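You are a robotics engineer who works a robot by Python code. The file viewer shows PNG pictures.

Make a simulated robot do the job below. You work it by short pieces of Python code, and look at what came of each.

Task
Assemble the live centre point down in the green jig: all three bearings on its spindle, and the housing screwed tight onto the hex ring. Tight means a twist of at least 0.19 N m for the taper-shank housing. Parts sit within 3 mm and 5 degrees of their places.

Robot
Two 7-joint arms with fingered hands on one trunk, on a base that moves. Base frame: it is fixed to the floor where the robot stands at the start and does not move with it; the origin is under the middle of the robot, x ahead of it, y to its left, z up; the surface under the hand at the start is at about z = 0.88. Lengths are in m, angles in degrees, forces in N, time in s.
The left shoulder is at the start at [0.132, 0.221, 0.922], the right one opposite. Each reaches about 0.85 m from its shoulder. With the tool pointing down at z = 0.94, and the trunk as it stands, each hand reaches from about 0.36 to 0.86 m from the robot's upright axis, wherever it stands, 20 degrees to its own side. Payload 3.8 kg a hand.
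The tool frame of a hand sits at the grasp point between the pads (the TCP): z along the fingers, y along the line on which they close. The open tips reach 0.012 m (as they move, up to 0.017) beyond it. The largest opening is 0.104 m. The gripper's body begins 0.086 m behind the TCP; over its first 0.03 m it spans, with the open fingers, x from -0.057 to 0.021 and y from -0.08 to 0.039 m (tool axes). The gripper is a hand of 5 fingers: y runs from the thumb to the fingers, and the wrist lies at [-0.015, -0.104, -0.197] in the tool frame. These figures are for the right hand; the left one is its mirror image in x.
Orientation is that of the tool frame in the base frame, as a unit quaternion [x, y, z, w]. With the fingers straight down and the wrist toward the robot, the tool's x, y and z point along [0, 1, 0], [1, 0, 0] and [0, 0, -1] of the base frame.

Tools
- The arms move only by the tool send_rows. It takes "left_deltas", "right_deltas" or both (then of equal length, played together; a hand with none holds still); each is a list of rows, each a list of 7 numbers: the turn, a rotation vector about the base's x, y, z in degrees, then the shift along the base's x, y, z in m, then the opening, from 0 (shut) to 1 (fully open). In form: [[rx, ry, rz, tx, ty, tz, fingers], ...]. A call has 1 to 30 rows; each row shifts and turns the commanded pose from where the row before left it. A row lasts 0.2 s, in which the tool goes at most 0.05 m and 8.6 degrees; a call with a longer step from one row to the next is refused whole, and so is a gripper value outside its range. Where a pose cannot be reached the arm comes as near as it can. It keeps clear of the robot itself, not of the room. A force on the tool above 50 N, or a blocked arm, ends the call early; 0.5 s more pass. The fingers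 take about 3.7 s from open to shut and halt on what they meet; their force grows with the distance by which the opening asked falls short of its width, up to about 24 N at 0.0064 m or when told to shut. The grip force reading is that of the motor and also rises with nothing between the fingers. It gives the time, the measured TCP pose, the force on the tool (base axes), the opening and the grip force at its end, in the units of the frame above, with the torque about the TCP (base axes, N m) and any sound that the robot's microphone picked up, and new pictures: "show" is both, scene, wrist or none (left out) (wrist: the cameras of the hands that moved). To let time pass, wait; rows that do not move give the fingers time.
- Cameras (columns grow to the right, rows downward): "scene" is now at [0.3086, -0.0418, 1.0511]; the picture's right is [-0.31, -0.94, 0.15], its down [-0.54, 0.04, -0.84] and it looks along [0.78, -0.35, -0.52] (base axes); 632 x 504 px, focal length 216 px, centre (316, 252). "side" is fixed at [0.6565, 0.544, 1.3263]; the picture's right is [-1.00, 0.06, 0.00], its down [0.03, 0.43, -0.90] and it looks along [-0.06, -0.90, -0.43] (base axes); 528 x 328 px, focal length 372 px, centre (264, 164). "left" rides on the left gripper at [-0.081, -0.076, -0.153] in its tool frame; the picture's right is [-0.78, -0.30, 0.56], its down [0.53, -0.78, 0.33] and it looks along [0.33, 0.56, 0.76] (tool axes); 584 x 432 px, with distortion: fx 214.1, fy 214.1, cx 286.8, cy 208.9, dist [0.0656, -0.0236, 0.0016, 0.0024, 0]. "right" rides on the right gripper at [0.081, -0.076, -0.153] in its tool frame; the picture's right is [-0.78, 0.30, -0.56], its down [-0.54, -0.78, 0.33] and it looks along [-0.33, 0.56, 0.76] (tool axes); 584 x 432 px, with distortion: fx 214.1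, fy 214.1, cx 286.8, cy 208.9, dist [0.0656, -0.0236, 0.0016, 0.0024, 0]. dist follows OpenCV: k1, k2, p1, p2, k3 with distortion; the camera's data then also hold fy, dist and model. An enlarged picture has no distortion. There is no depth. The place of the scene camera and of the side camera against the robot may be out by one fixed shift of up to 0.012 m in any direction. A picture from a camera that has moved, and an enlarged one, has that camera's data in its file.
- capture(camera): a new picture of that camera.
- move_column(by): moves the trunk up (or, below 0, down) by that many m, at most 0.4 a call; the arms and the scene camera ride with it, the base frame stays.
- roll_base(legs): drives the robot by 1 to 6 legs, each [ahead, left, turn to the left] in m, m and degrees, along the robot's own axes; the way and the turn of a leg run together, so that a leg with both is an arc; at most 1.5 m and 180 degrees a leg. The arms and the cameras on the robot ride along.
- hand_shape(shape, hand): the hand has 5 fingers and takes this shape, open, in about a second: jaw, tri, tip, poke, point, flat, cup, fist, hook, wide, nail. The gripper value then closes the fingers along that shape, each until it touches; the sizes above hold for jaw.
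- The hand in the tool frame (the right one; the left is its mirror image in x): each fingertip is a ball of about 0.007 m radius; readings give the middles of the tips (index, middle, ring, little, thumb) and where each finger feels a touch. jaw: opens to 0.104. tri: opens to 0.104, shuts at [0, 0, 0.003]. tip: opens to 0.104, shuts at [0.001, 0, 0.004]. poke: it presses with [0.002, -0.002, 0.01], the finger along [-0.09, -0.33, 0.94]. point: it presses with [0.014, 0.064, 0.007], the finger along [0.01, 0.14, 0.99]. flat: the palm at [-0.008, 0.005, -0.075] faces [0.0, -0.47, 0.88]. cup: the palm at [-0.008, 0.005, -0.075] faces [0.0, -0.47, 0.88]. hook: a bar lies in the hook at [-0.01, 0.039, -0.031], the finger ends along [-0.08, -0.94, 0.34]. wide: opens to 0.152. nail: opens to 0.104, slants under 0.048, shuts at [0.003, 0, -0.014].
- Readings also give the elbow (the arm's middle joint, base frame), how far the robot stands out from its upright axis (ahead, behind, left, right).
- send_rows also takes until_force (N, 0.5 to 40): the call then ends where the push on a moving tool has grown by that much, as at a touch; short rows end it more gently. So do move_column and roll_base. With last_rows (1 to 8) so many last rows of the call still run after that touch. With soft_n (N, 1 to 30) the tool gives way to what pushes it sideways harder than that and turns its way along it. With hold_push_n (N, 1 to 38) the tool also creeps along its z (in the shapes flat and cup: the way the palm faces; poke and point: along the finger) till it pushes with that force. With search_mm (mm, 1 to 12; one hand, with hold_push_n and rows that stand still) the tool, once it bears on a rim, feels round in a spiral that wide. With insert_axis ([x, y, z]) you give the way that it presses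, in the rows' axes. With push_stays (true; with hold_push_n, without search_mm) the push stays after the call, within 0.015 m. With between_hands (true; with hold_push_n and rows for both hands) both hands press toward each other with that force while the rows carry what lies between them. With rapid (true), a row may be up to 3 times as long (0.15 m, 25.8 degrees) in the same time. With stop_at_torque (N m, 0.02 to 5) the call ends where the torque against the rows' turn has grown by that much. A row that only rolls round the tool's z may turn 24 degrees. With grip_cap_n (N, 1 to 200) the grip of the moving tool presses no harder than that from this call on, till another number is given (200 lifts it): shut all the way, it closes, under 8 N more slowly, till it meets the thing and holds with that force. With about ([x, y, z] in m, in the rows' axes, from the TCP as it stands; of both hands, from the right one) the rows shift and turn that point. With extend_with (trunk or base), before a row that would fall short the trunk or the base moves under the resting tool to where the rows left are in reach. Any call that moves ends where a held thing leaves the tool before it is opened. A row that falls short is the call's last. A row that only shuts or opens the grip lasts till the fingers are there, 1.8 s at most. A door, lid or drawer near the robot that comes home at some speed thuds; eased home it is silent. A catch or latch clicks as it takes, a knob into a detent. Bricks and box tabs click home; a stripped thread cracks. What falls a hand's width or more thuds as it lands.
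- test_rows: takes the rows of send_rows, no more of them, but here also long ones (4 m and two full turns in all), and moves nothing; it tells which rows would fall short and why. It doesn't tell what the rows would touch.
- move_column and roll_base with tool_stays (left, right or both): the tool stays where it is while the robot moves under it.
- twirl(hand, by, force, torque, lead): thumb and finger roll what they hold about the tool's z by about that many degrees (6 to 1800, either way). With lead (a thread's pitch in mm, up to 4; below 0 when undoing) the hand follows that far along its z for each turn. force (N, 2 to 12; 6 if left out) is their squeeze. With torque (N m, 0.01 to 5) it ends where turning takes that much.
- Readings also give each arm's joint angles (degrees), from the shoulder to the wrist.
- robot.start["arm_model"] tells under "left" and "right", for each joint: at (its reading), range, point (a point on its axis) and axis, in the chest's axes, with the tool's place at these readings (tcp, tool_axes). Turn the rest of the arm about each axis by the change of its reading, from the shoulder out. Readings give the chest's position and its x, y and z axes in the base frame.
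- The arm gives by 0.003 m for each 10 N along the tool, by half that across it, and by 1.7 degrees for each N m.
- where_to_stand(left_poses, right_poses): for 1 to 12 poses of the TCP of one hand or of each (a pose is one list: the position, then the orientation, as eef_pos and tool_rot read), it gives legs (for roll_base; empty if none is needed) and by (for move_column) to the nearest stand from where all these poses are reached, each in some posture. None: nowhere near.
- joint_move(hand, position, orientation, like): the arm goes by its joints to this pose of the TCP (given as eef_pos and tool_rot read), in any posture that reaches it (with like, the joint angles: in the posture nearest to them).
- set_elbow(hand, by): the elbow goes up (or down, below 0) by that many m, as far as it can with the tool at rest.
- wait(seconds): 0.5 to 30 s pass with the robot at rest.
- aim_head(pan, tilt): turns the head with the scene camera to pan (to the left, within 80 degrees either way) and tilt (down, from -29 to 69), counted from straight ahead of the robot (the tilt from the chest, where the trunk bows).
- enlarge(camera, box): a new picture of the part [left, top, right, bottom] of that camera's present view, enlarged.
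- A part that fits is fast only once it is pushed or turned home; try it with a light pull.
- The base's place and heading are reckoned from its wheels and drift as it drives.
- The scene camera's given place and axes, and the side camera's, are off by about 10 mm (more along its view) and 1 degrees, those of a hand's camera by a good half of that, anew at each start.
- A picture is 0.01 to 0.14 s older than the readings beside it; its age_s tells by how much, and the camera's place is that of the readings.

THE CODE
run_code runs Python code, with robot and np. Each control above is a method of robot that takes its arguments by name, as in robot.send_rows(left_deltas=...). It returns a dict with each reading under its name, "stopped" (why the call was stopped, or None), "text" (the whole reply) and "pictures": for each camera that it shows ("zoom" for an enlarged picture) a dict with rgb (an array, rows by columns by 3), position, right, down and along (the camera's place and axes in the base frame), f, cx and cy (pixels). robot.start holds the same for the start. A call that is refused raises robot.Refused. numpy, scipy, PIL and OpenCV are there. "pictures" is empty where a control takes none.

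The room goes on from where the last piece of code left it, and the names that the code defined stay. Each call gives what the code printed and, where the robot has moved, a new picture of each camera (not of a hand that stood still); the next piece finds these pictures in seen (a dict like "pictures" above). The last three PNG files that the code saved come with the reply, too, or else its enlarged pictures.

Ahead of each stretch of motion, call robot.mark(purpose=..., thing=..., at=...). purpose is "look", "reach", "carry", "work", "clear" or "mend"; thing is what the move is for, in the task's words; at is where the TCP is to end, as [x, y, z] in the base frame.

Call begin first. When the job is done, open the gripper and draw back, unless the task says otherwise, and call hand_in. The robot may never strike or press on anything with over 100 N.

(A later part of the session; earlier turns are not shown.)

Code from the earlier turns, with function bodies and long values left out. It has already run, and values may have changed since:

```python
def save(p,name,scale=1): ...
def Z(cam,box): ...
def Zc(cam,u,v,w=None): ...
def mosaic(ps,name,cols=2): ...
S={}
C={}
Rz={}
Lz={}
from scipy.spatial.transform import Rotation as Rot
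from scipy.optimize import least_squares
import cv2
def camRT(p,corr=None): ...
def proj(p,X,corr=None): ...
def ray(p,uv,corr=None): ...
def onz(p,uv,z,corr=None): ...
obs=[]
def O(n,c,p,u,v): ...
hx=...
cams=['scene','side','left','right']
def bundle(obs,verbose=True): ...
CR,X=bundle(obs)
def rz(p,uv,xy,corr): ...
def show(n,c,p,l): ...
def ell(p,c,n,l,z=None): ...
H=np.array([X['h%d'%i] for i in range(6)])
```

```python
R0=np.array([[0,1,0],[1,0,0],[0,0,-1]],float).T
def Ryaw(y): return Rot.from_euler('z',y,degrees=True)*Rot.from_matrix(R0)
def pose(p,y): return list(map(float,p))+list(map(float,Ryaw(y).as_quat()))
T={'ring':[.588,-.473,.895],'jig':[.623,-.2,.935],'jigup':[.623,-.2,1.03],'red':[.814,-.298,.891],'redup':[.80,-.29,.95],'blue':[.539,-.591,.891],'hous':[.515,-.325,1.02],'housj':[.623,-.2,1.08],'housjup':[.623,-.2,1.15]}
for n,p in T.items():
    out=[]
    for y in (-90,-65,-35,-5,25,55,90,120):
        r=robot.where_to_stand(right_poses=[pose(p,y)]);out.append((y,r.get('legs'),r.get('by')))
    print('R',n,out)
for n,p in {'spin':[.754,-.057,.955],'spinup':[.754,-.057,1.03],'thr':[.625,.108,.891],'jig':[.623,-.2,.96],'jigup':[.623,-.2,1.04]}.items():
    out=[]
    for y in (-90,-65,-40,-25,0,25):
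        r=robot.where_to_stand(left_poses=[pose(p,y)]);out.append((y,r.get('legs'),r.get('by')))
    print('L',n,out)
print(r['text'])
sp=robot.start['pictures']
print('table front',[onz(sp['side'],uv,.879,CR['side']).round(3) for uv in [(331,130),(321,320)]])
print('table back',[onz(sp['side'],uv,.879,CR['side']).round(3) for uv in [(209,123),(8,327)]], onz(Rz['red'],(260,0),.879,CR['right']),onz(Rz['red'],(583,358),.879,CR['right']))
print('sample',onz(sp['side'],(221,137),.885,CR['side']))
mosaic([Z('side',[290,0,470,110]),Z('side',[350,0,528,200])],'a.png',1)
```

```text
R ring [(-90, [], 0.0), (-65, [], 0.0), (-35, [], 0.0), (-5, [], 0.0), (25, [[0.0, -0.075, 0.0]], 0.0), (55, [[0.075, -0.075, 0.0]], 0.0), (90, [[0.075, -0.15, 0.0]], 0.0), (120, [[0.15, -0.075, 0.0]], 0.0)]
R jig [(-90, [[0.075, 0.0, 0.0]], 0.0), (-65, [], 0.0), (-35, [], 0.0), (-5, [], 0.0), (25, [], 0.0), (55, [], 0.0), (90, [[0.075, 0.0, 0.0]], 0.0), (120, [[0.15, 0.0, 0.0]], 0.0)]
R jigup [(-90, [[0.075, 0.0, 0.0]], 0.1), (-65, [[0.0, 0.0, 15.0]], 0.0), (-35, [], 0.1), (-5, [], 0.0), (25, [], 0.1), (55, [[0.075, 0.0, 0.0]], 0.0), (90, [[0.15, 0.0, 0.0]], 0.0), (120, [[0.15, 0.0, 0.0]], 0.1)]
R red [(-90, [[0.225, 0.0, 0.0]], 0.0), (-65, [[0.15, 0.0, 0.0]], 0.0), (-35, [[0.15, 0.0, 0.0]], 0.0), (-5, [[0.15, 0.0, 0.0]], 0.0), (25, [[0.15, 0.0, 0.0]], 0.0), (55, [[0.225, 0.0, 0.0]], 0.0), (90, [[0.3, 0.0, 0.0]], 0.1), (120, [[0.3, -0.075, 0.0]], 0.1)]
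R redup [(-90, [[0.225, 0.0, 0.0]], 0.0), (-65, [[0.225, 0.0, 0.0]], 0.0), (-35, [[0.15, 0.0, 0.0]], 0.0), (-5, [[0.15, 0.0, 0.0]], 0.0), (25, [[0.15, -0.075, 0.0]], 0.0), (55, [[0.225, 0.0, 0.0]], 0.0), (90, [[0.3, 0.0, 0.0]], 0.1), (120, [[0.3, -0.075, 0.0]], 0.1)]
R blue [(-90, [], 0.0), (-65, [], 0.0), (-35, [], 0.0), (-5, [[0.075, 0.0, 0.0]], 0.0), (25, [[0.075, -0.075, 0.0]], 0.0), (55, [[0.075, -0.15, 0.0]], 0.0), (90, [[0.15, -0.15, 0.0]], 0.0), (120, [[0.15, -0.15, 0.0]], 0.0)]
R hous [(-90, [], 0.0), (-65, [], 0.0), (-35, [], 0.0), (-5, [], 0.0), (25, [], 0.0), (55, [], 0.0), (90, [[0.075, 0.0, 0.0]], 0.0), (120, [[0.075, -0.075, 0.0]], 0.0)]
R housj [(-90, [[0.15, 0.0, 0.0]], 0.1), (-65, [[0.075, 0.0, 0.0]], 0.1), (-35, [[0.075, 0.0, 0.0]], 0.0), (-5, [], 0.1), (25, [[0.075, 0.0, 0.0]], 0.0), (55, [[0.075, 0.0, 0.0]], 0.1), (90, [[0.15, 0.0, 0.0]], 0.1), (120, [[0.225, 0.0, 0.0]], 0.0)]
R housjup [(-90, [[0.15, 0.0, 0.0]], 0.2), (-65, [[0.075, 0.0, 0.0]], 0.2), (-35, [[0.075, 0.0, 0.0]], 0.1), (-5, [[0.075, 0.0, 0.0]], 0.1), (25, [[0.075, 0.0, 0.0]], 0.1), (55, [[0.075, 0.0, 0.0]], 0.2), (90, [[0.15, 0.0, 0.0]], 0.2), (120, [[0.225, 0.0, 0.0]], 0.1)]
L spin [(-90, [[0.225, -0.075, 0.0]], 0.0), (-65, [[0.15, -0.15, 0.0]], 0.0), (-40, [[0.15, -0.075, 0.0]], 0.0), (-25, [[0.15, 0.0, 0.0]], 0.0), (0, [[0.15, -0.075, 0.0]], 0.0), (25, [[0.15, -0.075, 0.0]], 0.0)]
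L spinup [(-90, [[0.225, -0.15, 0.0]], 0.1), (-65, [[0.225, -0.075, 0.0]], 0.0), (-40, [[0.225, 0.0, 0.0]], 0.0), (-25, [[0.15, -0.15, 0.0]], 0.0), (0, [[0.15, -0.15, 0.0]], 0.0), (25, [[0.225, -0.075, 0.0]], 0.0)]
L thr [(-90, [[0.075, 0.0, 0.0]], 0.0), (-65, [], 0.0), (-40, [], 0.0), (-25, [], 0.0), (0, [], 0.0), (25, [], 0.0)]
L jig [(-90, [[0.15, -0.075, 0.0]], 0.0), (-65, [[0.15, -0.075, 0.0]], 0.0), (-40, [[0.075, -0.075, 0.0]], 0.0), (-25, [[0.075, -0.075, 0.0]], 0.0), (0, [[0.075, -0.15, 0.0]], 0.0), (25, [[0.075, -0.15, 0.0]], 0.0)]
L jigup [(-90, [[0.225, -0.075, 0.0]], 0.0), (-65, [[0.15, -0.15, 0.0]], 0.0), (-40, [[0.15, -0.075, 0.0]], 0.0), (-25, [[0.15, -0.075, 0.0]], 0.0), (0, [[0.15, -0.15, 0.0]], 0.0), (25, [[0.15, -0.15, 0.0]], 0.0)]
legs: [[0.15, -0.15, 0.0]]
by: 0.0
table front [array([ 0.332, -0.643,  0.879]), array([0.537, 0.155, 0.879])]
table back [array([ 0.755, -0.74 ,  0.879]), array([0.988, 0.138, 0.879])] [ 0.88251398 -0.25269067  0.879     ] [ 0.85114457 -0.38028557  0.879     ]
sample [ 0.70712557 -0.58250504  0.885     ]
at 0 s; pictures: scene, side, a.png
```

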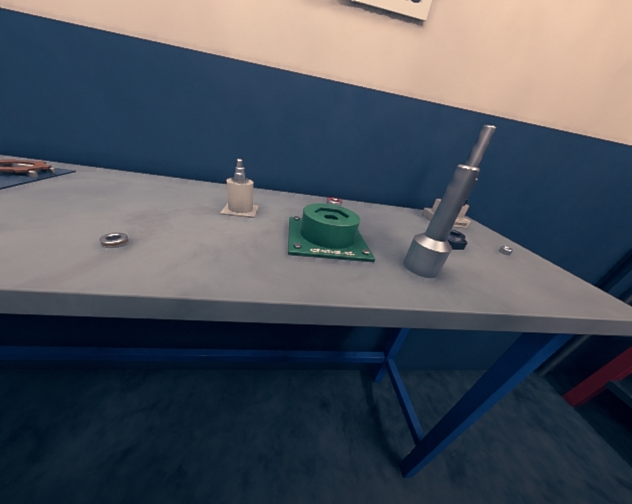

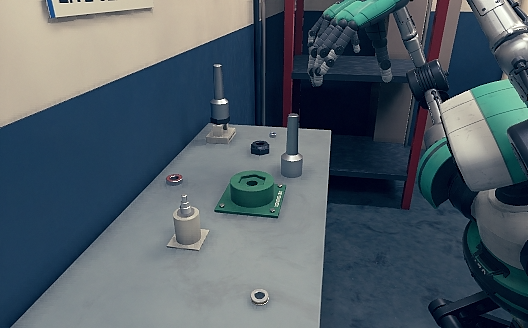

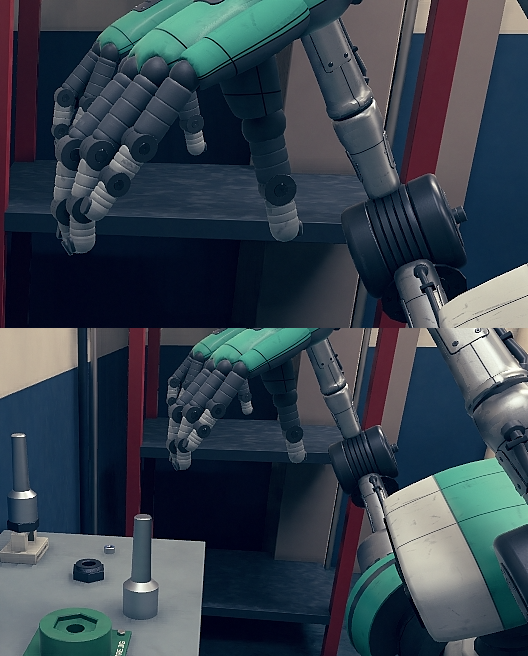

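```python
base=[pose([.588,-.473,.895],-5),pose([.623,-.2,.935],-15),pose([.814,-.298,.891],0),pose([.80,-.29,.98],0),pose([.539,-.591,.891],-30),pose([.515,-.325,1.02],0),pose([.754,-.057,.955],20),pose([.754,-.057,1.04],20)]
for extra in ([],[pose([.623,-.2,1.15],60),pose([.623,-.2,1.08],-60)],[pose([.623,-.2,1.15],90),pose([.623,-.2,1.08],-80)],[pose([.623,-.2,1.15],60),pose([.623,-.2,1.08],-60),pose([.625,.108,.891],45)]):
    r=robot.where_to_stand(right_poses=base+extra);print(r['text'].replace('\n',' '))
    r=robot.where_to_stand(right_poses=base+extra,left_poses=[pose([.625,.108,.891],-15),pose([.623,-.2,1.0],-40)]);print(' +L',r['text'].replace('\n',' '))
r=robot.test_rows(right_deltas=[[0,0,-5,.588-.3857,0,.895-1.1701,1]]);print(r['text'],r.keys())
r=robot.test_rows(right_deltas=[[0,0,-5,.814-.3857,.175,.895-1.1701,1]]);print(r['text'])
AM=robot.start['arm_model']
def FK(hand,q,cp,ca):
    m=AM[hand];R=np.eye(3);t=np.zeros(3);pts=[]
    for i in range(7):
        p=np.array(m['point'][i]);a=np.array(m['axis'][i]);a=a/np.linalg.norm(a)
        pts.append(R@p+t)
        Ri=Rot.from_rotvec(a*np.radians(q[i]-m['at'][i])).as_matrix()
        t=t+R@(p-Ri@p);R=R@Ri
    Cc=np.array(ca).T;cp=np.array(cp)
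    return Cc@(R@np.array(m['tcp'])+t)+cp, Cc@R@np.array(m['tool_axes']).T, np.array(pts)@Cc.T+cp
st=robot.start
for h in('left','right'):
    p,R,pts=FK(h,st[h+'_joint angles'],st['chest position'],st['chest axes']);print(p.round(4),R.round(3),pts.round(3))
```

```text
legs: [[0.15, 0.0, 0.0]] by: 0.0
 +L legs: [[0.15, 0.0, 0.0]] by: 0.1
legs: [[0.15, 0.0, 0.0]] by: 0.1
 +L legs: [[0.15, 0.0, 0.0]] by: 0.1
legs: [[0.15, 0.0, 0.0]] by: 0.1
 +L legs: [[0.15, 0.0, 0.0]] by: 0.1
legs: [[0.15, 0.0, 0.0]] by: 0.1
 +L legs: [[0.15, 0.0, 0.0]] by: 0.1
every row is in reach
right fingertips at the last pose, as now bent (base frame): [[0.646, -0.473, 0.894], [0.645, -0.49, 0.893], [0.644, -0.507, 0.897], [0.641, -0.521, 0.916], [0.529, -0.469, 0.895]] dict_keys(['stopped', 'text', 'every row is in reach', 'right fingertips at the last pose, as now bent (base frame)', 'pictures'])
right hand would fall short: row 1 (row 1: joint 2 at its end (1 is at the shoulder); short by 0.023 m and 0.0 degrees; another posture of the arm reaches the last pose; with extend_with the robot looks for a place from which the rows are in reach)
right fingertips at the last pose, as now bent (base frame): [[0.872, -0.298, 0.894], [0.871, -0.315, 0.893], [0.87, -0.332, 0.897], [0.867, -0.346, 0.916], [0.755, -0.294, 0.895]]
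[ 0.468  -0.0441  1.1919] [[-0.002  1.    -0.   ]
 [ 1.     0.002 -0.001]
 [-0.001 -0.    -1.   ]] [[ 0.132  0.153  0.922]
 [ 0.132  0.222  0.922]
 [ 0.184  0.224  0.992]
 [ 0.298  0.201  1.163]
 [ 0.331  0.139  1.246]
 [ 0.363 -0.029  1.389]
 [ 0.397 -0.029  1.345]]
[ 0.3849 -0.4724  1.172 ] [[-0.     1.     0.001]
 [ 1.     0.    -0.   ]
 [-0.001  0.001 -1.   ]] [[ 0.133 -0.151  0.922]
 [ 0.133 -0.22   0.922]
 [ 0.123 -0.296  0.964]
 [ 0.118 -0.464  1.084]
 [ 0.164 -0.49   1.179]
 [ 0.28  -0.487  1.369]
 [ 0.314 -0.487  1.325]]
at 0 s; pictures: scene, side
```

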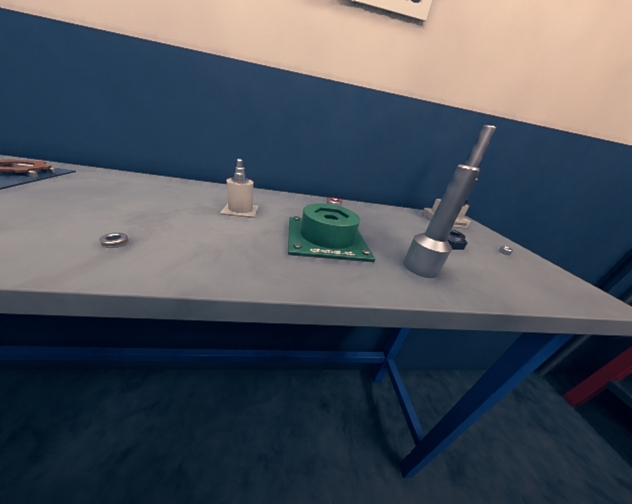

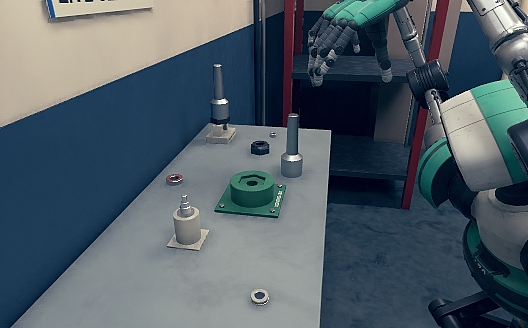

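```python
import time
t0=time.time()
for z in (0.89,1.0,1.1,1.2,1.3):
    out=[]
    for x in (0.66,0.69,0.72,0.75,0.78,0.81):
        r=robot.where_to_stand(right_poses=[pose([x,-.25,z],0)]);out.append((x,r.get('legs'),r.get('by')))
    print(z,out)
print(time.time()-t0)
```

```text
0.89 [(0.66, [], 0.0), (0.69, [], 0.0), (0.72, [[0.075, 0.0, 0.0]], 0.0), (0.75, [[0.075, 0.0, 0.0]], 0.0), (0.78, [[0.075, 0.0, 0.0]], 0.0), (0.81, [[0.15, 0.0, 0.0]], 0.0)]
1.0 [(0.66, [], 0.1), (0.69, [[0.075, 0.0, 0.0]], 0.0), (0.72, [[0.075, 0.0, 0.0]], 0.0), (0.75, [[0.15, 0.0, 0.0]], 0.0), (0.78, [[0.15, 0.0, 0.0]], 0.0), (0.81, [[0.15, 0.0, 0.0]], 0.1)]
1.1 [(0.66, [[0.075, 0.0, 0.0]], 0.1), (0.69, [[0.075, 0.0, 0.0]], 0.1), (0.72, [[0.15, 0.0, 0.0]], 0.1), (0.75, [[0.15, 0.0, 0.0]], 0.1), (0.78, [[0.225, 0.0, 0.0]], 0.0), (0.81, [[0.225, 0.0, 0.0]], 0.1)]
1.2 [(0.66, [[0.075, 0.0, 0.0]], 0.2), (0.69, [[0.15, 0.0, 0.0]], 0.1), (0.72, [[0.15, 0.0, 0.0]], 0.2), (0.75, [[0.225, 0.0, 0.0]], 0.1), (0.78, [[0.225, 0.0, 0.0]], 0.2), (0.81, [[0.225, 0.0, 0.0]], 0.2)]
1.3 [(0.66, [[0.15, 0.0, 0.0]], 0.2), (0.69, [[0.15, 0.0, 0.0]], 0.3), (0.72, [[0.225, 0.0, 0.0]], 0.2), (0.75, [[0.225, 0.0, 0.0]], 0.3), (0.78, [[0.225, 0.0, 0.0]], 0.3), (0.81, [[0.3, 0.0, 0.0]], 0.2)]
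3.737635374069214
at 0 s; pictures: scene, side
```

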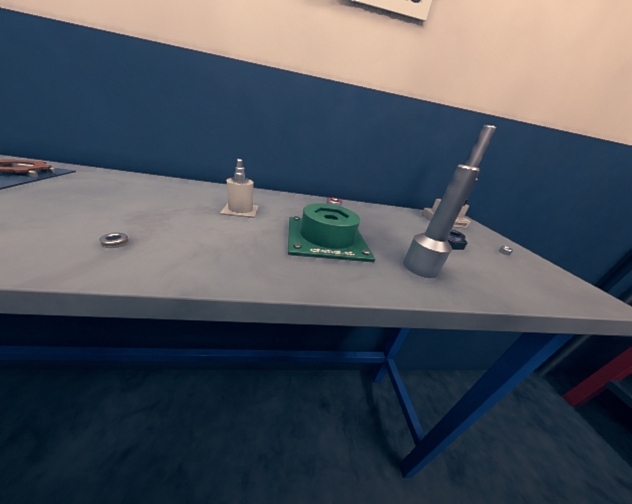

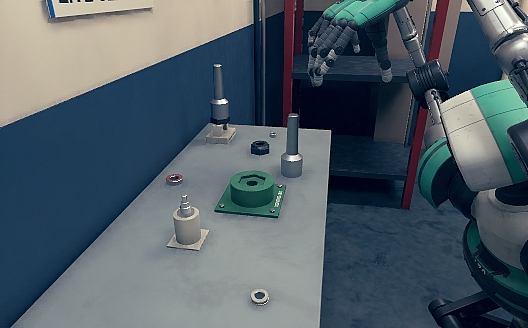

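```python
robot.mark(purpose='reach',thing='hex ring',at=[0.588,-0.473,0.895])
r=robot.move_column(by=0.14,tool_stays='right');print(r['text']);last=r
```

```text
t: 2.8
left_eef_pos: [0.4693, -0.046, 1.3292]
left_tool_rot: [0.707, 0.707, 0.0, 0.001]
left_force: [0.4, 0.2, 0.4]
left_wrist_torque: [0.01, 0.01, 0.0]
left_opening: 0.1035
left_gripper_force: 0.0
left_shape: jaw
left_fingertips: [[-0.0057, 0.0583, 0.0028], [0.0115, 0.0594, 0.0039], [0.0278, 0.0598, 0.0008], [0.0425, 0.0572, -0.0189], [-0.0002, -0.0587, 0.0017]]
left_joint angles: [142.4, -1.2, -61.0, 53.3, 74.8, -115.0, 52.1]
left_elbow: [0.2773, 0.1886, 1.3003]
right_eef_pos: [0.3868, -0.474, 1.1697]
right_tool_rot: [0.708, 0.707, 0.0, -0.001]
right_force: [0.1, 0.0, 0.5]
right_wrist_torque: [0.01, -0.05, 0.04]
right_opening: 0.1036
right_gripper_force: 0.1
right_shape: jaw
right_fingertips: [[0.0055, 0.0578, 0.0031], [-0.0107, 0.0594, 0.0042], [-0.0283, 0.0586, 0.0], [-0.0431, 0.0566, -0.0195], [0.0003, -0.0591, 0.0018]]
right_joint angles: [35.8, 85.4, 30.6, 101.8, 89.2, -108.4, 9.9]
right_elbow: [0.092, -0.5129, 1.0988]
trunk travel left (down, up): [-0.179, 0.277]
robot x, y, heading: [-0.0003, 0.0002, -0.2]
stands out: [0.545, 0.32, 0.295, 0.571]
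chest position: [0.0287, -0.0003, 1.1039]
chest axes: [[0.9796, 0.0001, -0.2008], [0.0, 1.0, 0.0001], [0.2008, -0.0001, 0.9796]]
head pan, tilt: [-20.4, 7.1]
at 3 s; pictures: scene, left, side
```

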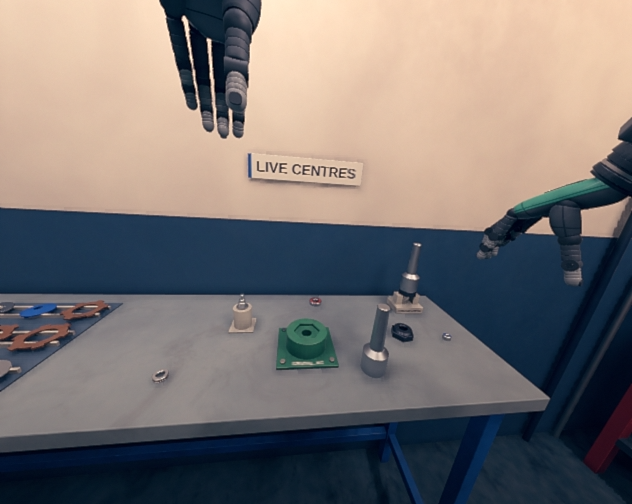

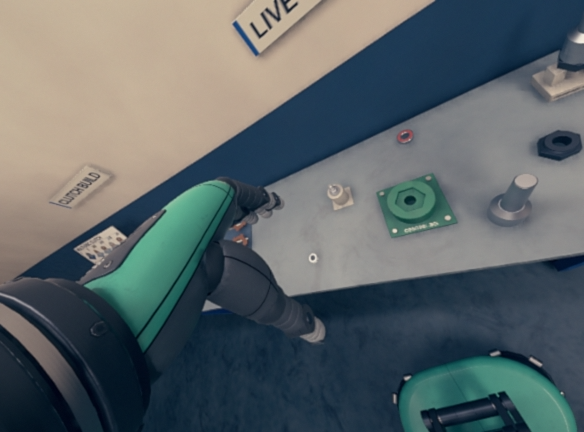

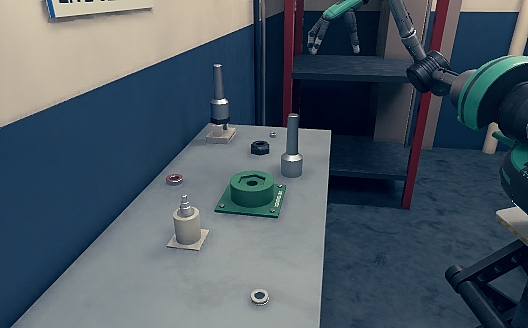

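```python
from scipy.ndimage import map_coordinates, gaussian_filter
SZ={'scene':(632,504),'side':(528,328),'left':(584,432),'right':(584,432)}
def projd(p,Xw,corr=None):
    R,t=camRT(p,corr);Y=(np.atleast_2d(Xw)-t)@R
    if 'dist' in p:
        K=np.array([[p['f'],0,p['cx']],[0,p['fy'],p['cy']],[0,0,1]])
        uv=cv2.projectPoints(Y.reshape(-1,1,3),np.zeros(3),np.zeros(3),K,np.array(p['dist']))[0].reshape(-1,2)
    else: uv=proj(p,Xw,corr)
    return uv,Y[:,2]
def cap(cam): return robot.capture(camera=cam)['pictures'][cam]
def look(cam,Xw,size=0.08,full=None):
    full=full or cap(cam)
    uv,d=projd(full,Xw,CR[cam]);W,H=SZ[cam]
    if d[0]<=0 or not(2<uv[0,0]<W-2 and 2<uv[0,1]<H-2): return None
    dist=np.linalg.norm(np.array(Xw)-full['position'])
    w=min(W,max(W/12,size*full['f']*dist/d[0]**2*W/H))
    z=Zc(cam,uv[0,0],uv[0,1],w);z['cam']=cam;return z
def circ(r,n=90,a0=0,a1=360):
    a=np.radians(np.linspace(a0,a1,n,endpoint=False));N=np.stack([np.cos(a),np.sin(a),0*a],1);return N*r,N
def hexa(af,ang,n=12):
    P=[];N=[]
    for k in range(6):
        a=np.radians(ang+30+60*k);nn=np.array([np.cos(a),np.sin(a),0]);tt=np.array([-nn[1],nn[0],0])
        for s in np.linspace(-.85,.85,n): P.append(nn*af/2+tt*s*af/2*np.tan(np.pi/6));N.append(nn)
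    return np.array(P),np.array(N)
CH={'g':lambda a:np.log(a.mean(2)+8),'r':lambda a:(a[...,0]-a[...,1])/100,'b':lambda a:(a[...,2]-a[...,0])/100,'R':lambda a:a[...,0]/100}
def samp(im,uv): return map_coordinates(im,[uv[:,1]-.5,uv[:,0]-.5],order=1,mode='nearest')
def fit(p,corr,c0,shape,ch='g',pol=0,rng=0.006,win=0.0009,rot=False):
    P,N=shape;im=gaussian_filter(CH[ch](p['rgb'].astype(float)),1.0);c=np.array(c0,float);e=0.0005
    def g(Q,N,e):
        d=samp(im,proj(p,Q+N*e,corr))-samp(im,proj(p,Q-N*e,corr));return np.abs(d) if pol==0 else d*pol
    gs=np.arange(-rng,rng+1e-9,0.0003);G=np.array([(a,b,0) for a in gs for b in gs])
    Q=(c+G[:,None]+P[None]).reshape(-1,3);sc=g(Q,np.tile(N,(len(G),1)),e).reshape(len(G),-1)
    sc=(np.sign(sc)*np.sqrt(np.abs(sc))).mean(1);c=c+G[sc.argmax()]
    s=np.linspace(-win,win,37);Q=(c+P[:,None]+s[None,:,None]*N[:,None]).reshape(-1,3)
    v=g(Q,np.repeat(N,len(s),0),0.00025).reshape(len(P),-1);k=v.argmax(1);off=s[k];w=v.max(1)
    ok=(k>0)&(k<len(s)-1)&(w>0.2*np.median(w))
    A=np.c_[N[:,:2],np.ones(len(P))]
    if rot: A=np.c_[A,P[:,0]*N[:,1]-P[:,1]*N[:,0]]
    so=least_squares(lambda x:(A[ok]@x-off[ok])*1e3,np.zeros(A.shape[1]),loss='cauchy',f_scale=0.1,x_scale=1e-3)
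    E=c+P[ok]+off[ok,None]*N[ok];c=c+[so.x[0],so.x[1],0]
    return dict(c=c,dr=so.x[2],rot=np.degrees(so.x[3]) if rot else 0,q=np.sum(np.abs(so.fun)<.15)/len(P),uv=proj(p,c,corr)[0],E=proj(p,E,corr))
def tile(p,pts=(),curves=(),label='',half=None,ctr=None,out=300):
    im=np.ascontiguousarray(p['rgb'].astype(np.uint8)).copy()
    for cu in curves: cv2.polylines(im,[((cu-.5)*16).astype(np.int32)],True,(255,255,0),1,cv2.LINE_AA,4)
    for q in pts: cv2.circle(im,(int((q[0]-.5)*16),int((q[1]-.5)*16)),14,(255,0,255),-1,cv2.LINE_AA,4)
    if half:
        im=cv2.getRectSubPix(im,(int(2*half),int(2*half)),(float(ctr[0]),float(ctr[1])));im=cv2.resize(im,(out,out),interpolation=cv2.INTER_CUBIC)
    cv2.putText(im,label,(3,14),0,0.5,(255,255,0),1);return {'rgb':im}
X['hole']=np.array([X['jig'][0],X['jig'][1],0.9195])
FE={'hole':(circ(.0129),'g',1,.04),'jig':(hexa(.0582,15.3),'g',0,.09),'red':(circ(.0180),'r',-1,.06),'blue':(circ(.0096),'b',-1,.04),'hous':(circ(.0115),'g',0,.04),'ring':(circ(.0128),'g',0,.07),'thr':(circ(.013),'g',0,.045),'spin':(circ(.0042),'g',0,.03)}
def feats(cam,names,rng=0.008):
    full=cap(cam);out=[];tl=[]
    for n in names:
        sh,ch,pol,size=FE[n];z=look(cam,X[n],size,full)
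        if z is None: continue
        f=fit(z,CR[cam],X[n],sh,ch,pol,rng,rot=(n=='jig'))
        print(cam,n,'d',((f['c']-X[n])[:2]*1e3).round(2),'dr %.2f rot %.2f q %.2f'%(f['dr']*1e3,f['rot'],f['q']))
        out.append((n,cam,z,f['uv']));tl.append(tile(z,list(f['E'])+[f['uv']],label=cam+' '+n,half=np.abs(f['E']-f['uv']).max()*1.5,ctr=f['uv']))
    return out,tl
o1=[];tl=[]
for c in cams:
    a,b=feats(c,list(FE));o1+=a;tl+=b
mosaic(tl[:16],'a.png',4);mosaic(tl[16:],'b.png',4)
for extra in ([],[pose([.623,-.2,1.15],60),pose([.623,-.2,1.08],-60),pose([.625,.108,.891],45)]):
    print(robot.where_to_stand(right_poses=base+extra)['text'])
```

```text
scene hole d [-4.57  1.74] dr -0.26 rot 0.00 q 0.92
scene jig d [-7.82  4.9 ] dr -0.05 rot 0.21 q 0.46
scene red d [-5.61  1.41] dr -0.42 rot 0.00 q 0.57
scene blue d [-3.84  2.03] dr -0.50 rot 0.00 q 0.83
scene hous d [-4.19  3.1 ] dr -0.14 rot 0.00 q 0.58
scene ring d [-4.03  1.55] dr 0.31 rot 0.00 q 0.60
scene thr d [-6.12 -1.52] dr 0.41 rot 0.00 q 0.40
scene spin d [-7.12  0.5 ] dr -0.17 rot 0.00 q 0.58
side hole d [0.07 0.12] dr -0.07 rot 0.00 q 0.82
side jig d [-0.18  3.47] dr -0.92 rot 0.58 q 0.44
side red d [0.38 0.36] dr -0.36 rot 0.00 q 0.51
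side blue d [-0.27  0.1 ] dr -0.34 rot 0.00 q 0.51
side hous d [ 0.14 -1.56] dr 0.09 rot 0.00 q 0.47
side ring d [ 0.2  -0.25] dr 0.43 rot 0.00 q 0.43
side thr d [0.42 6.24] dr 0.17 rot 0.00 q 0.53
side spin d [-0.53  1.73] dr 0.34 rot 0.00 q 0.48
left hole d [-0.2   1.44] dr -0.11 rot 0.00 q 1.00
left jig d [-0.19  1.36] dr 0.13 rot 0.37 q 0.99
left red d [0.14 1.67] dr -0.28 rot 0.00 q 0.99
left hous d [0.3  0.99] dr -0.10 rot 0.00 q 1.00
left ring d [0.19 2.28] dr -0.40 rot 0.00 q 0.67
left thr d [-0.71  0.88] dr 0.37 rot 0.00 q 0.91
left spin d [-1.55  0.96] dr -0.08 rot 0.00 q 0.73
right hole d [0.69 2.39] dr -0.09 rot 0.00 q 1.00
right jig d [-2.03  1.22] dr -0.12 rot 0.38 q 0.50
right red d [1.94 2.15] dr -0.24 rot 0.00 q 0.99
right blue d [1.37 1.22] dr -0.46 rot 0.00 q 1.00
right hous d [0.22 1.47] dr -0.08 rot 0.00 q 1.00
right ring d [0.21 1.23] dr -0.32 rot 0.00 q 0.60
legs: [[0.15, 0.0, 0.0]]
by: 0.0
legs: [[0.15, 0.0, 0.0]]
by: 0.0
at 3 s; pictures: scene, side, a.png, b.png
```

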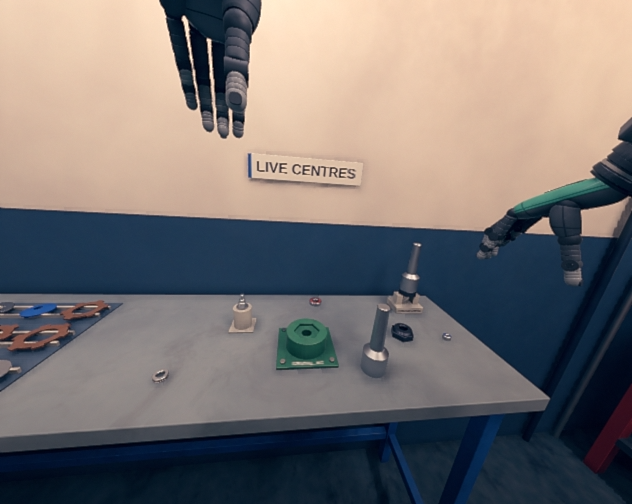

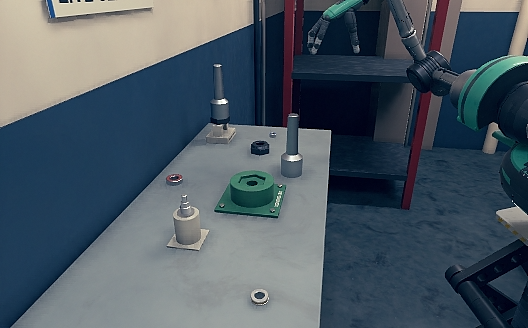

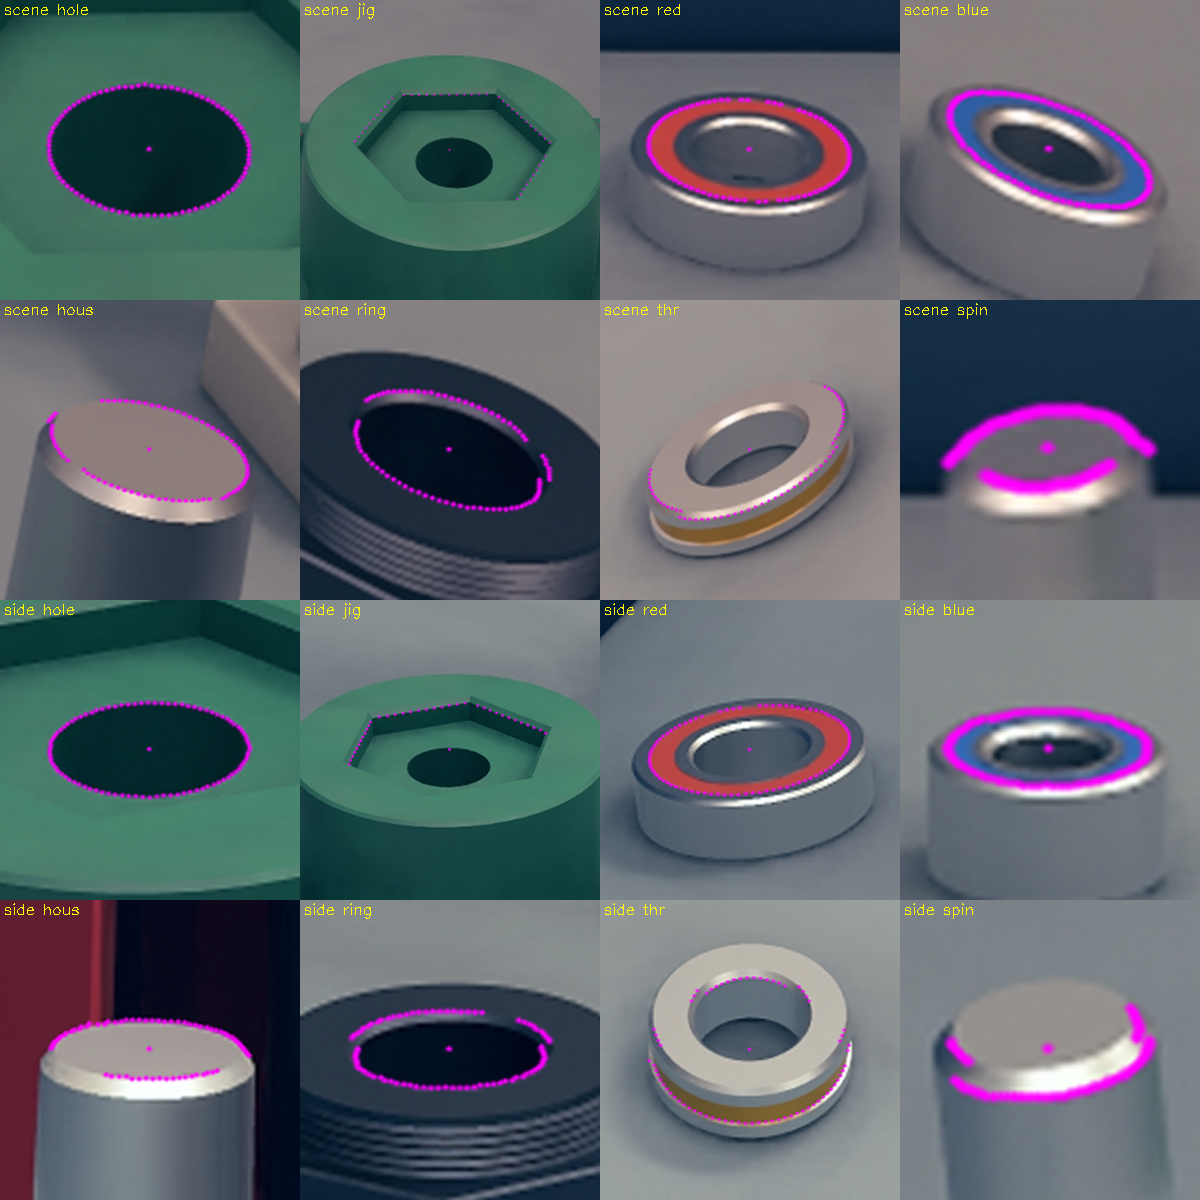

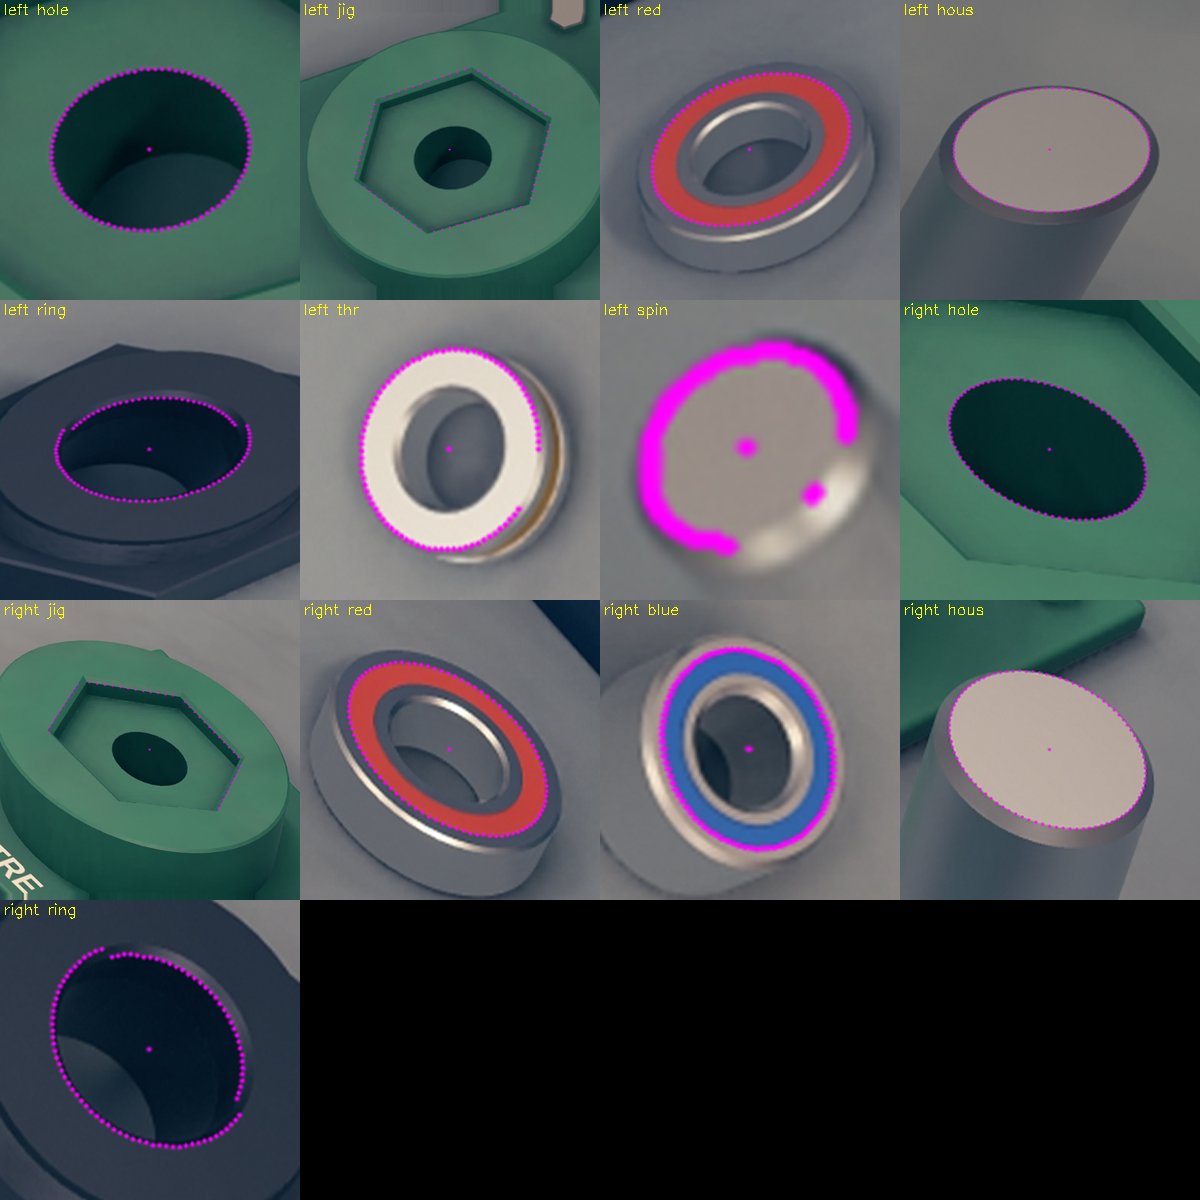

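```python
a=Zc('side',480,280,100);b=Zc('left',480,400,170)
mosaic([a,b],'a.png',2)
def rayd(p,uv,corr=None):
    if 'dist' in p:
        K=np.array([[p['f'],0,p['cx']],[0,p['fy'],p['cy']],[0,0,1]])
        n=cv2.undistortPoints(np.array([[uv]],float),K,np.array(p['dist']))[0,0];uv=(p['cx']+p['f']*n[0],p['cy']+p['f']*n[1])
    return ray(p,uv,corr)
for uv in [(413,412),(503,393)]:
    t,d=rayd(sp['left'],uv,CR['left']);print([ (t+d*(z-t[2])/d[2]).round(3) for z in (.6,.65,.7,.75,.8)])
for uv in [(429,303),(440,325)]:
    t,d=rayd(sp['side'],uv,CR['side']);print([ (t+d*(z-t[2])/d[2]).round(3) for z in (.6,.65,.7,.75,.8)])
for uv in [(445,270),(450,310)]:
    t,d=rayd(sp['side'],uv,CR['side']);print([ (t+d*(y-t[1])/d[1]).round(3) for y in (-.08,-.05,0,.05,.08)])
```

```text
[array([0.224, 0.076, 0.6  ]), array([0.235, 0.062, 0.65 ]), array([0.246, 0.048, 0.7  ]), array([0.258, 0.034, 0.75 ]), array([0.269, 0.02 , 0.8  ])]
[array([ 0.222, -0.12 ,  0.6  ]), array([ 0.233, -0.121,  0.65 ]), array([ 0.245, -0.122,  0.7  ]), array([ 0.256, -0.122,  0.75 ]), array([ 0.268, -0.123,  0.8  ])]
[array([ 0.18 , -0.125,  0.6  ]), array([ 0.212, -0.078,  0.65 ]), array([ 0.245, -0.032,  0.7  ]), array([0.278, 0.014, 0.75 ]), array([0.311, 0.061, 0.8  ])]
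[array([ 0.186, -0.057,  0.6  ]), array([ 0.218, -0.015,  0.65 ]), array([0.25 , 0.026, 0.7  ]), array([0.283, 0.068, 0.75 ]), array([0.315, 0.11 , 0.8  ])]
[array([ 0.194, -0.08 ,  0.747]), array([ 0.216, -0.05 ,  0.775]), array([0.253, 0.   , 0.821]), array([0.289, 0.05 , 0.867]), array([0.311, 0.08 , 0.894])]
[array([ 0.153, -0.08 ,  0.622]), array([ 0.177, -0.05 ,  0.655]), array([0.217, 0.   , 0.711]), array([0.257, 0.05 , 0.767]), array([0.281, 0.08 , 0.801])]
at 3 s; pictures: a.png
```

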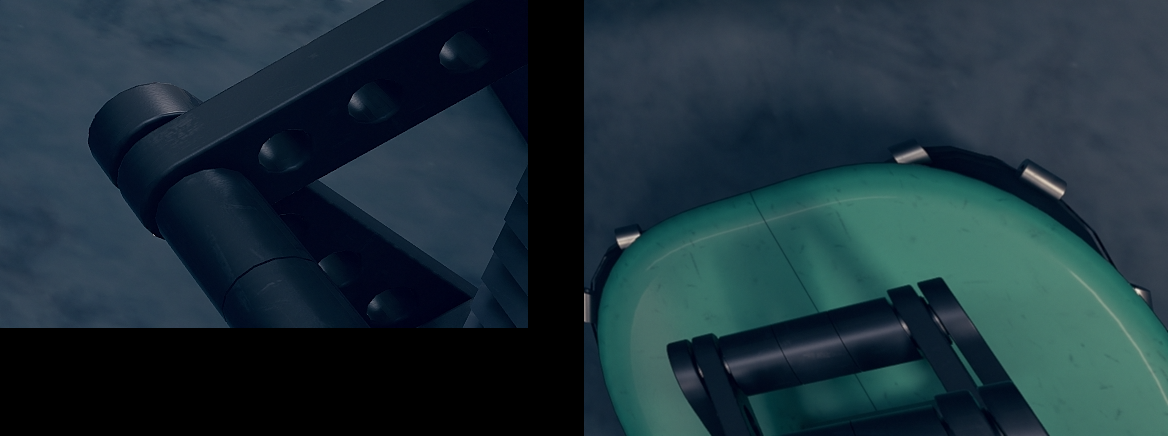

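```python
r=robot.roll_base(legs=[[0.16,0,0]]);print(r['stopped'])
r=robot.aim_head(pan=-28,tilt=36);print(r['text']);last=r
print({a:b for a,b in r['pictures']['scene'].items() if a!='rgb'})
```

```text
None
t: 6.2
left_eef_pos: [0.6278, -0.046, 1.3326]
left_tool_rot: [0.707, 0.707, -0.001, -0.001]
left_force: [0.0, -0.2, 0.2]
left_wrist_torque: [-0.01, -0.03, -0.05]
left_opening: 0.1035
left_gripper_force: 0.1
left_shape: jaw
left_fingertips: [[-0.0057, 0.0583, 0.0028], [0.0115, 0.0594, 0.0039], [0.0278, 0.0598, 0.0008], [0.0425, 0.0572, -0.0189], [-0.0002, -0.0587, 0.0017]]
left_joint angles: [142.7, -1.5, -61.0, 52.5, 74.9, -115.3, 51.7]
left_elbow: [0.4385, 0.1901, 1.2976]
right_eef_pos: [0.5455, -0.4754, 1.172]
right_tool_rot: [0.708, 0.706, 0.0, 0.0]
right_force: [0.1, -0.1, -0.2]
right_wrist_torque: [0.03, -0.01, -0.01]
right_opening: 0.1036
right_gripper_force: 0.0
right_shape: jaw
right_fingertips: [[0.0055, 0.0578, 0.0031], [-0.0107, 0.0594, 0.0042], [-0.0283, 0.0586, 0.0], [-0.0431, 0.0566, -0.0195], [0.0003, -0.0591, 0.0018]]
right_joint angles: [35.8, 85.5, 30.6, 101.7, 89.3, -108.4, 9.9]
right_elbow: [0.2525, -0.5133, 1.1006]
trunk travel left (down, up): [-0.179, 0.277]
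robot x, y, heading: [0.1608, 0.0021, -0.2]
stands out: [0.544, 0.318, 0.295, 0.571]
chest position: [0.1868, -0.0, 1.1032]
chest axes: [[0.9797, -0.0014, -0.2006], [0.0014, 1.0, 0.0001], [0.2006, -0.0004, 0.9797]]
head pan, tilt: [-28.0, 36.0]
{'position': array([ 0.3386, -0.0519,  1.2098]), 'right': array([-0.4613, -0.8823,  0.0941]), 'down': array([-0.6703,  0.2771, -0.6884]), 'along': array([ 0.5813, -0.3806, -0.7192]), 'f': 216.4, 'cx': 316.0, 'cy': 252.0, 'age_s': 0.039}
at 6 s; pictures: scene, right, left, side
```

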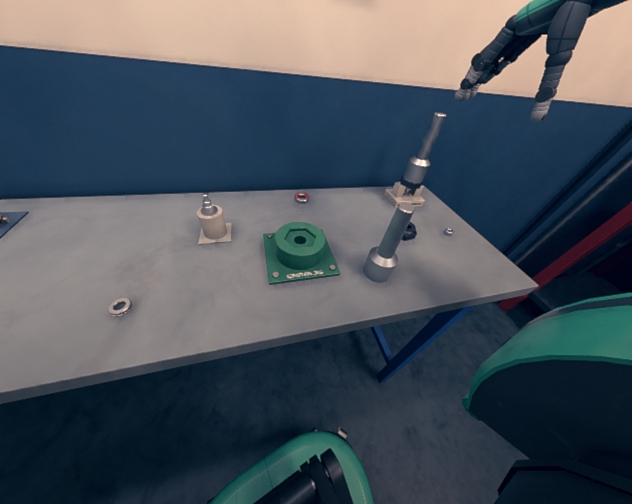

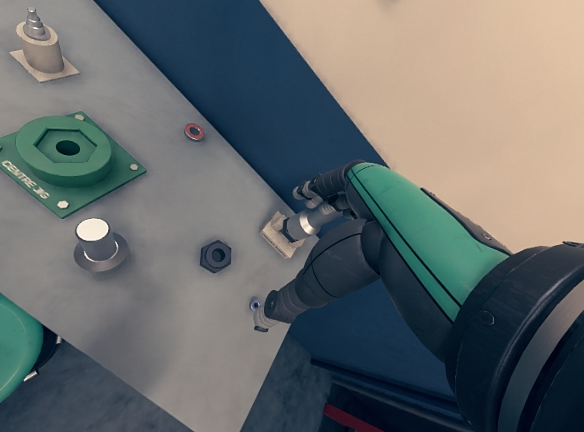

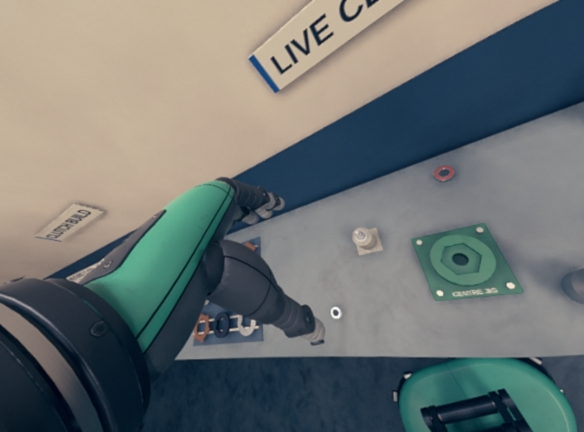

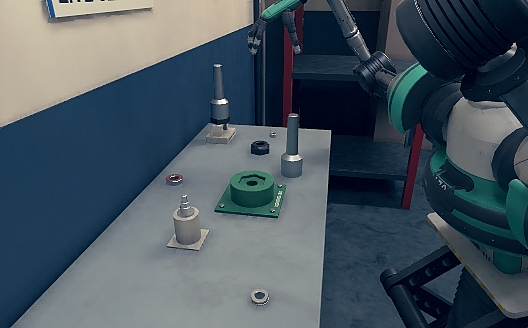

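```python
FE['hole']=(circ(.0128),'g',1,.04);FE['red']=(circ(.0177),'r',-1,.06);FE['blue']=(circ(.0092),'b',-1,.04);FE['hous']=(circ(.0114),'g',-1,.05)
FE['thr']=(circ(.0134),'g',-1,.05)
z=look('left',X['A'],.03)
best=max(((fit(z,CR['left'],X['A'],hexa(af,a,8),'g',-1,0.005,rot=True),af,a) for af in(.009,.010,.011) for a in range(0,60,10)),key=lambda t:t[0]['q'])
print(best[1],best[2],best[0]['q'],best[0]['rot'],best[0]['dr'])
for n in 'ABCD': FE[n]=(hexa(best[1]+2*best[0]['dr'],best[2]+best[0]['rot'],8),'R',-1,.035)
o2=[];tl=[]
for c,ns in {'scene':['hole','red','blue','A','B','C'],'left':['hole','red','thr','spin','A','B','C','D'],'right':['hole','red','hous','B','C','D'],'side':['A','B','C']}.items():
    a,b=feats(c,ns);o2+=a;tl+=b
mosaic(tl,'a.png',5)
zr=look('right',X['ring']-[0,0,.01],.08);save(zr,'b.png',2)
```

```text
0.009 20 1.0 -4.249356151989126 0.0006080790010387824
scene hole d [-1.82  1.44] dr 0.02 rot 0.00 q 0.94
scene red d [-1.35  0.66] dr 0.08 rot 0.00 q 0.64
scene blue d [-2.58 -0.24] dr -0.03 rot 0.00 q 0.80
scene A d [-2.7   1.64] dr 0.42 rot 0.00 q 0.69
scene B d [-2.58  0.7 ] dr 0.02 rot 0.00 q 0.67
scene C d [-2.44  1.11] dr 0.55 rot 0.00 q 0.81
left hole d [-1.61  2.03] dr 0.02 rot 0.00 q 1.00
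left red d [-1.46  2.08] dr 0.01 rot 0.00 q 1.00
left thr d [-2.42  1.68] dr 0.00 rot 0.00 q 1.00
left spin d [-2.83  1.38] dr -0.08 rot 0.00 q 0.93
left A d [-1.77  1.63] dr -0.04 rot 0.00 q 1.00
left B d [-1.42  1.56] dr -0.06 rot 0.00 q 1.00
left C d [-2.05  1.41] dr -0.02 rot 0.00 q 1.00
left D d [-1.67  1.57] dr -0.05 rot 0.00 q 1.00
right hole d [-3.37  1.29] dr 0.02 rot 0.00 q 1.00
right red d [-3.28  1.2 ] dr 0.01 rot 0.00 q 1.00
right hous d [-2.55  0.65] dr 0.01 rot 0.00 q 1.00
right B d [-3.24  0.81] dr -0.09 rot 0.00 q 0.85
right C d [-3.75  0.99] dr -0.06 rot 0.00 q 0.83
right D d [-3.38  1.06] dr -0.06 rot 0.00 q 0.83
side A d [-0.23  0.59] dr 0.17 rot 0.00 q 0.50
side B d [-0.64  0.83] dr 0.44 rot 0.00 q 0.52
side C d [-0.33 -1.05] dr -0.02 rot 0.00 q 0.73
at 6 s; pictures: a.png, b.png
```

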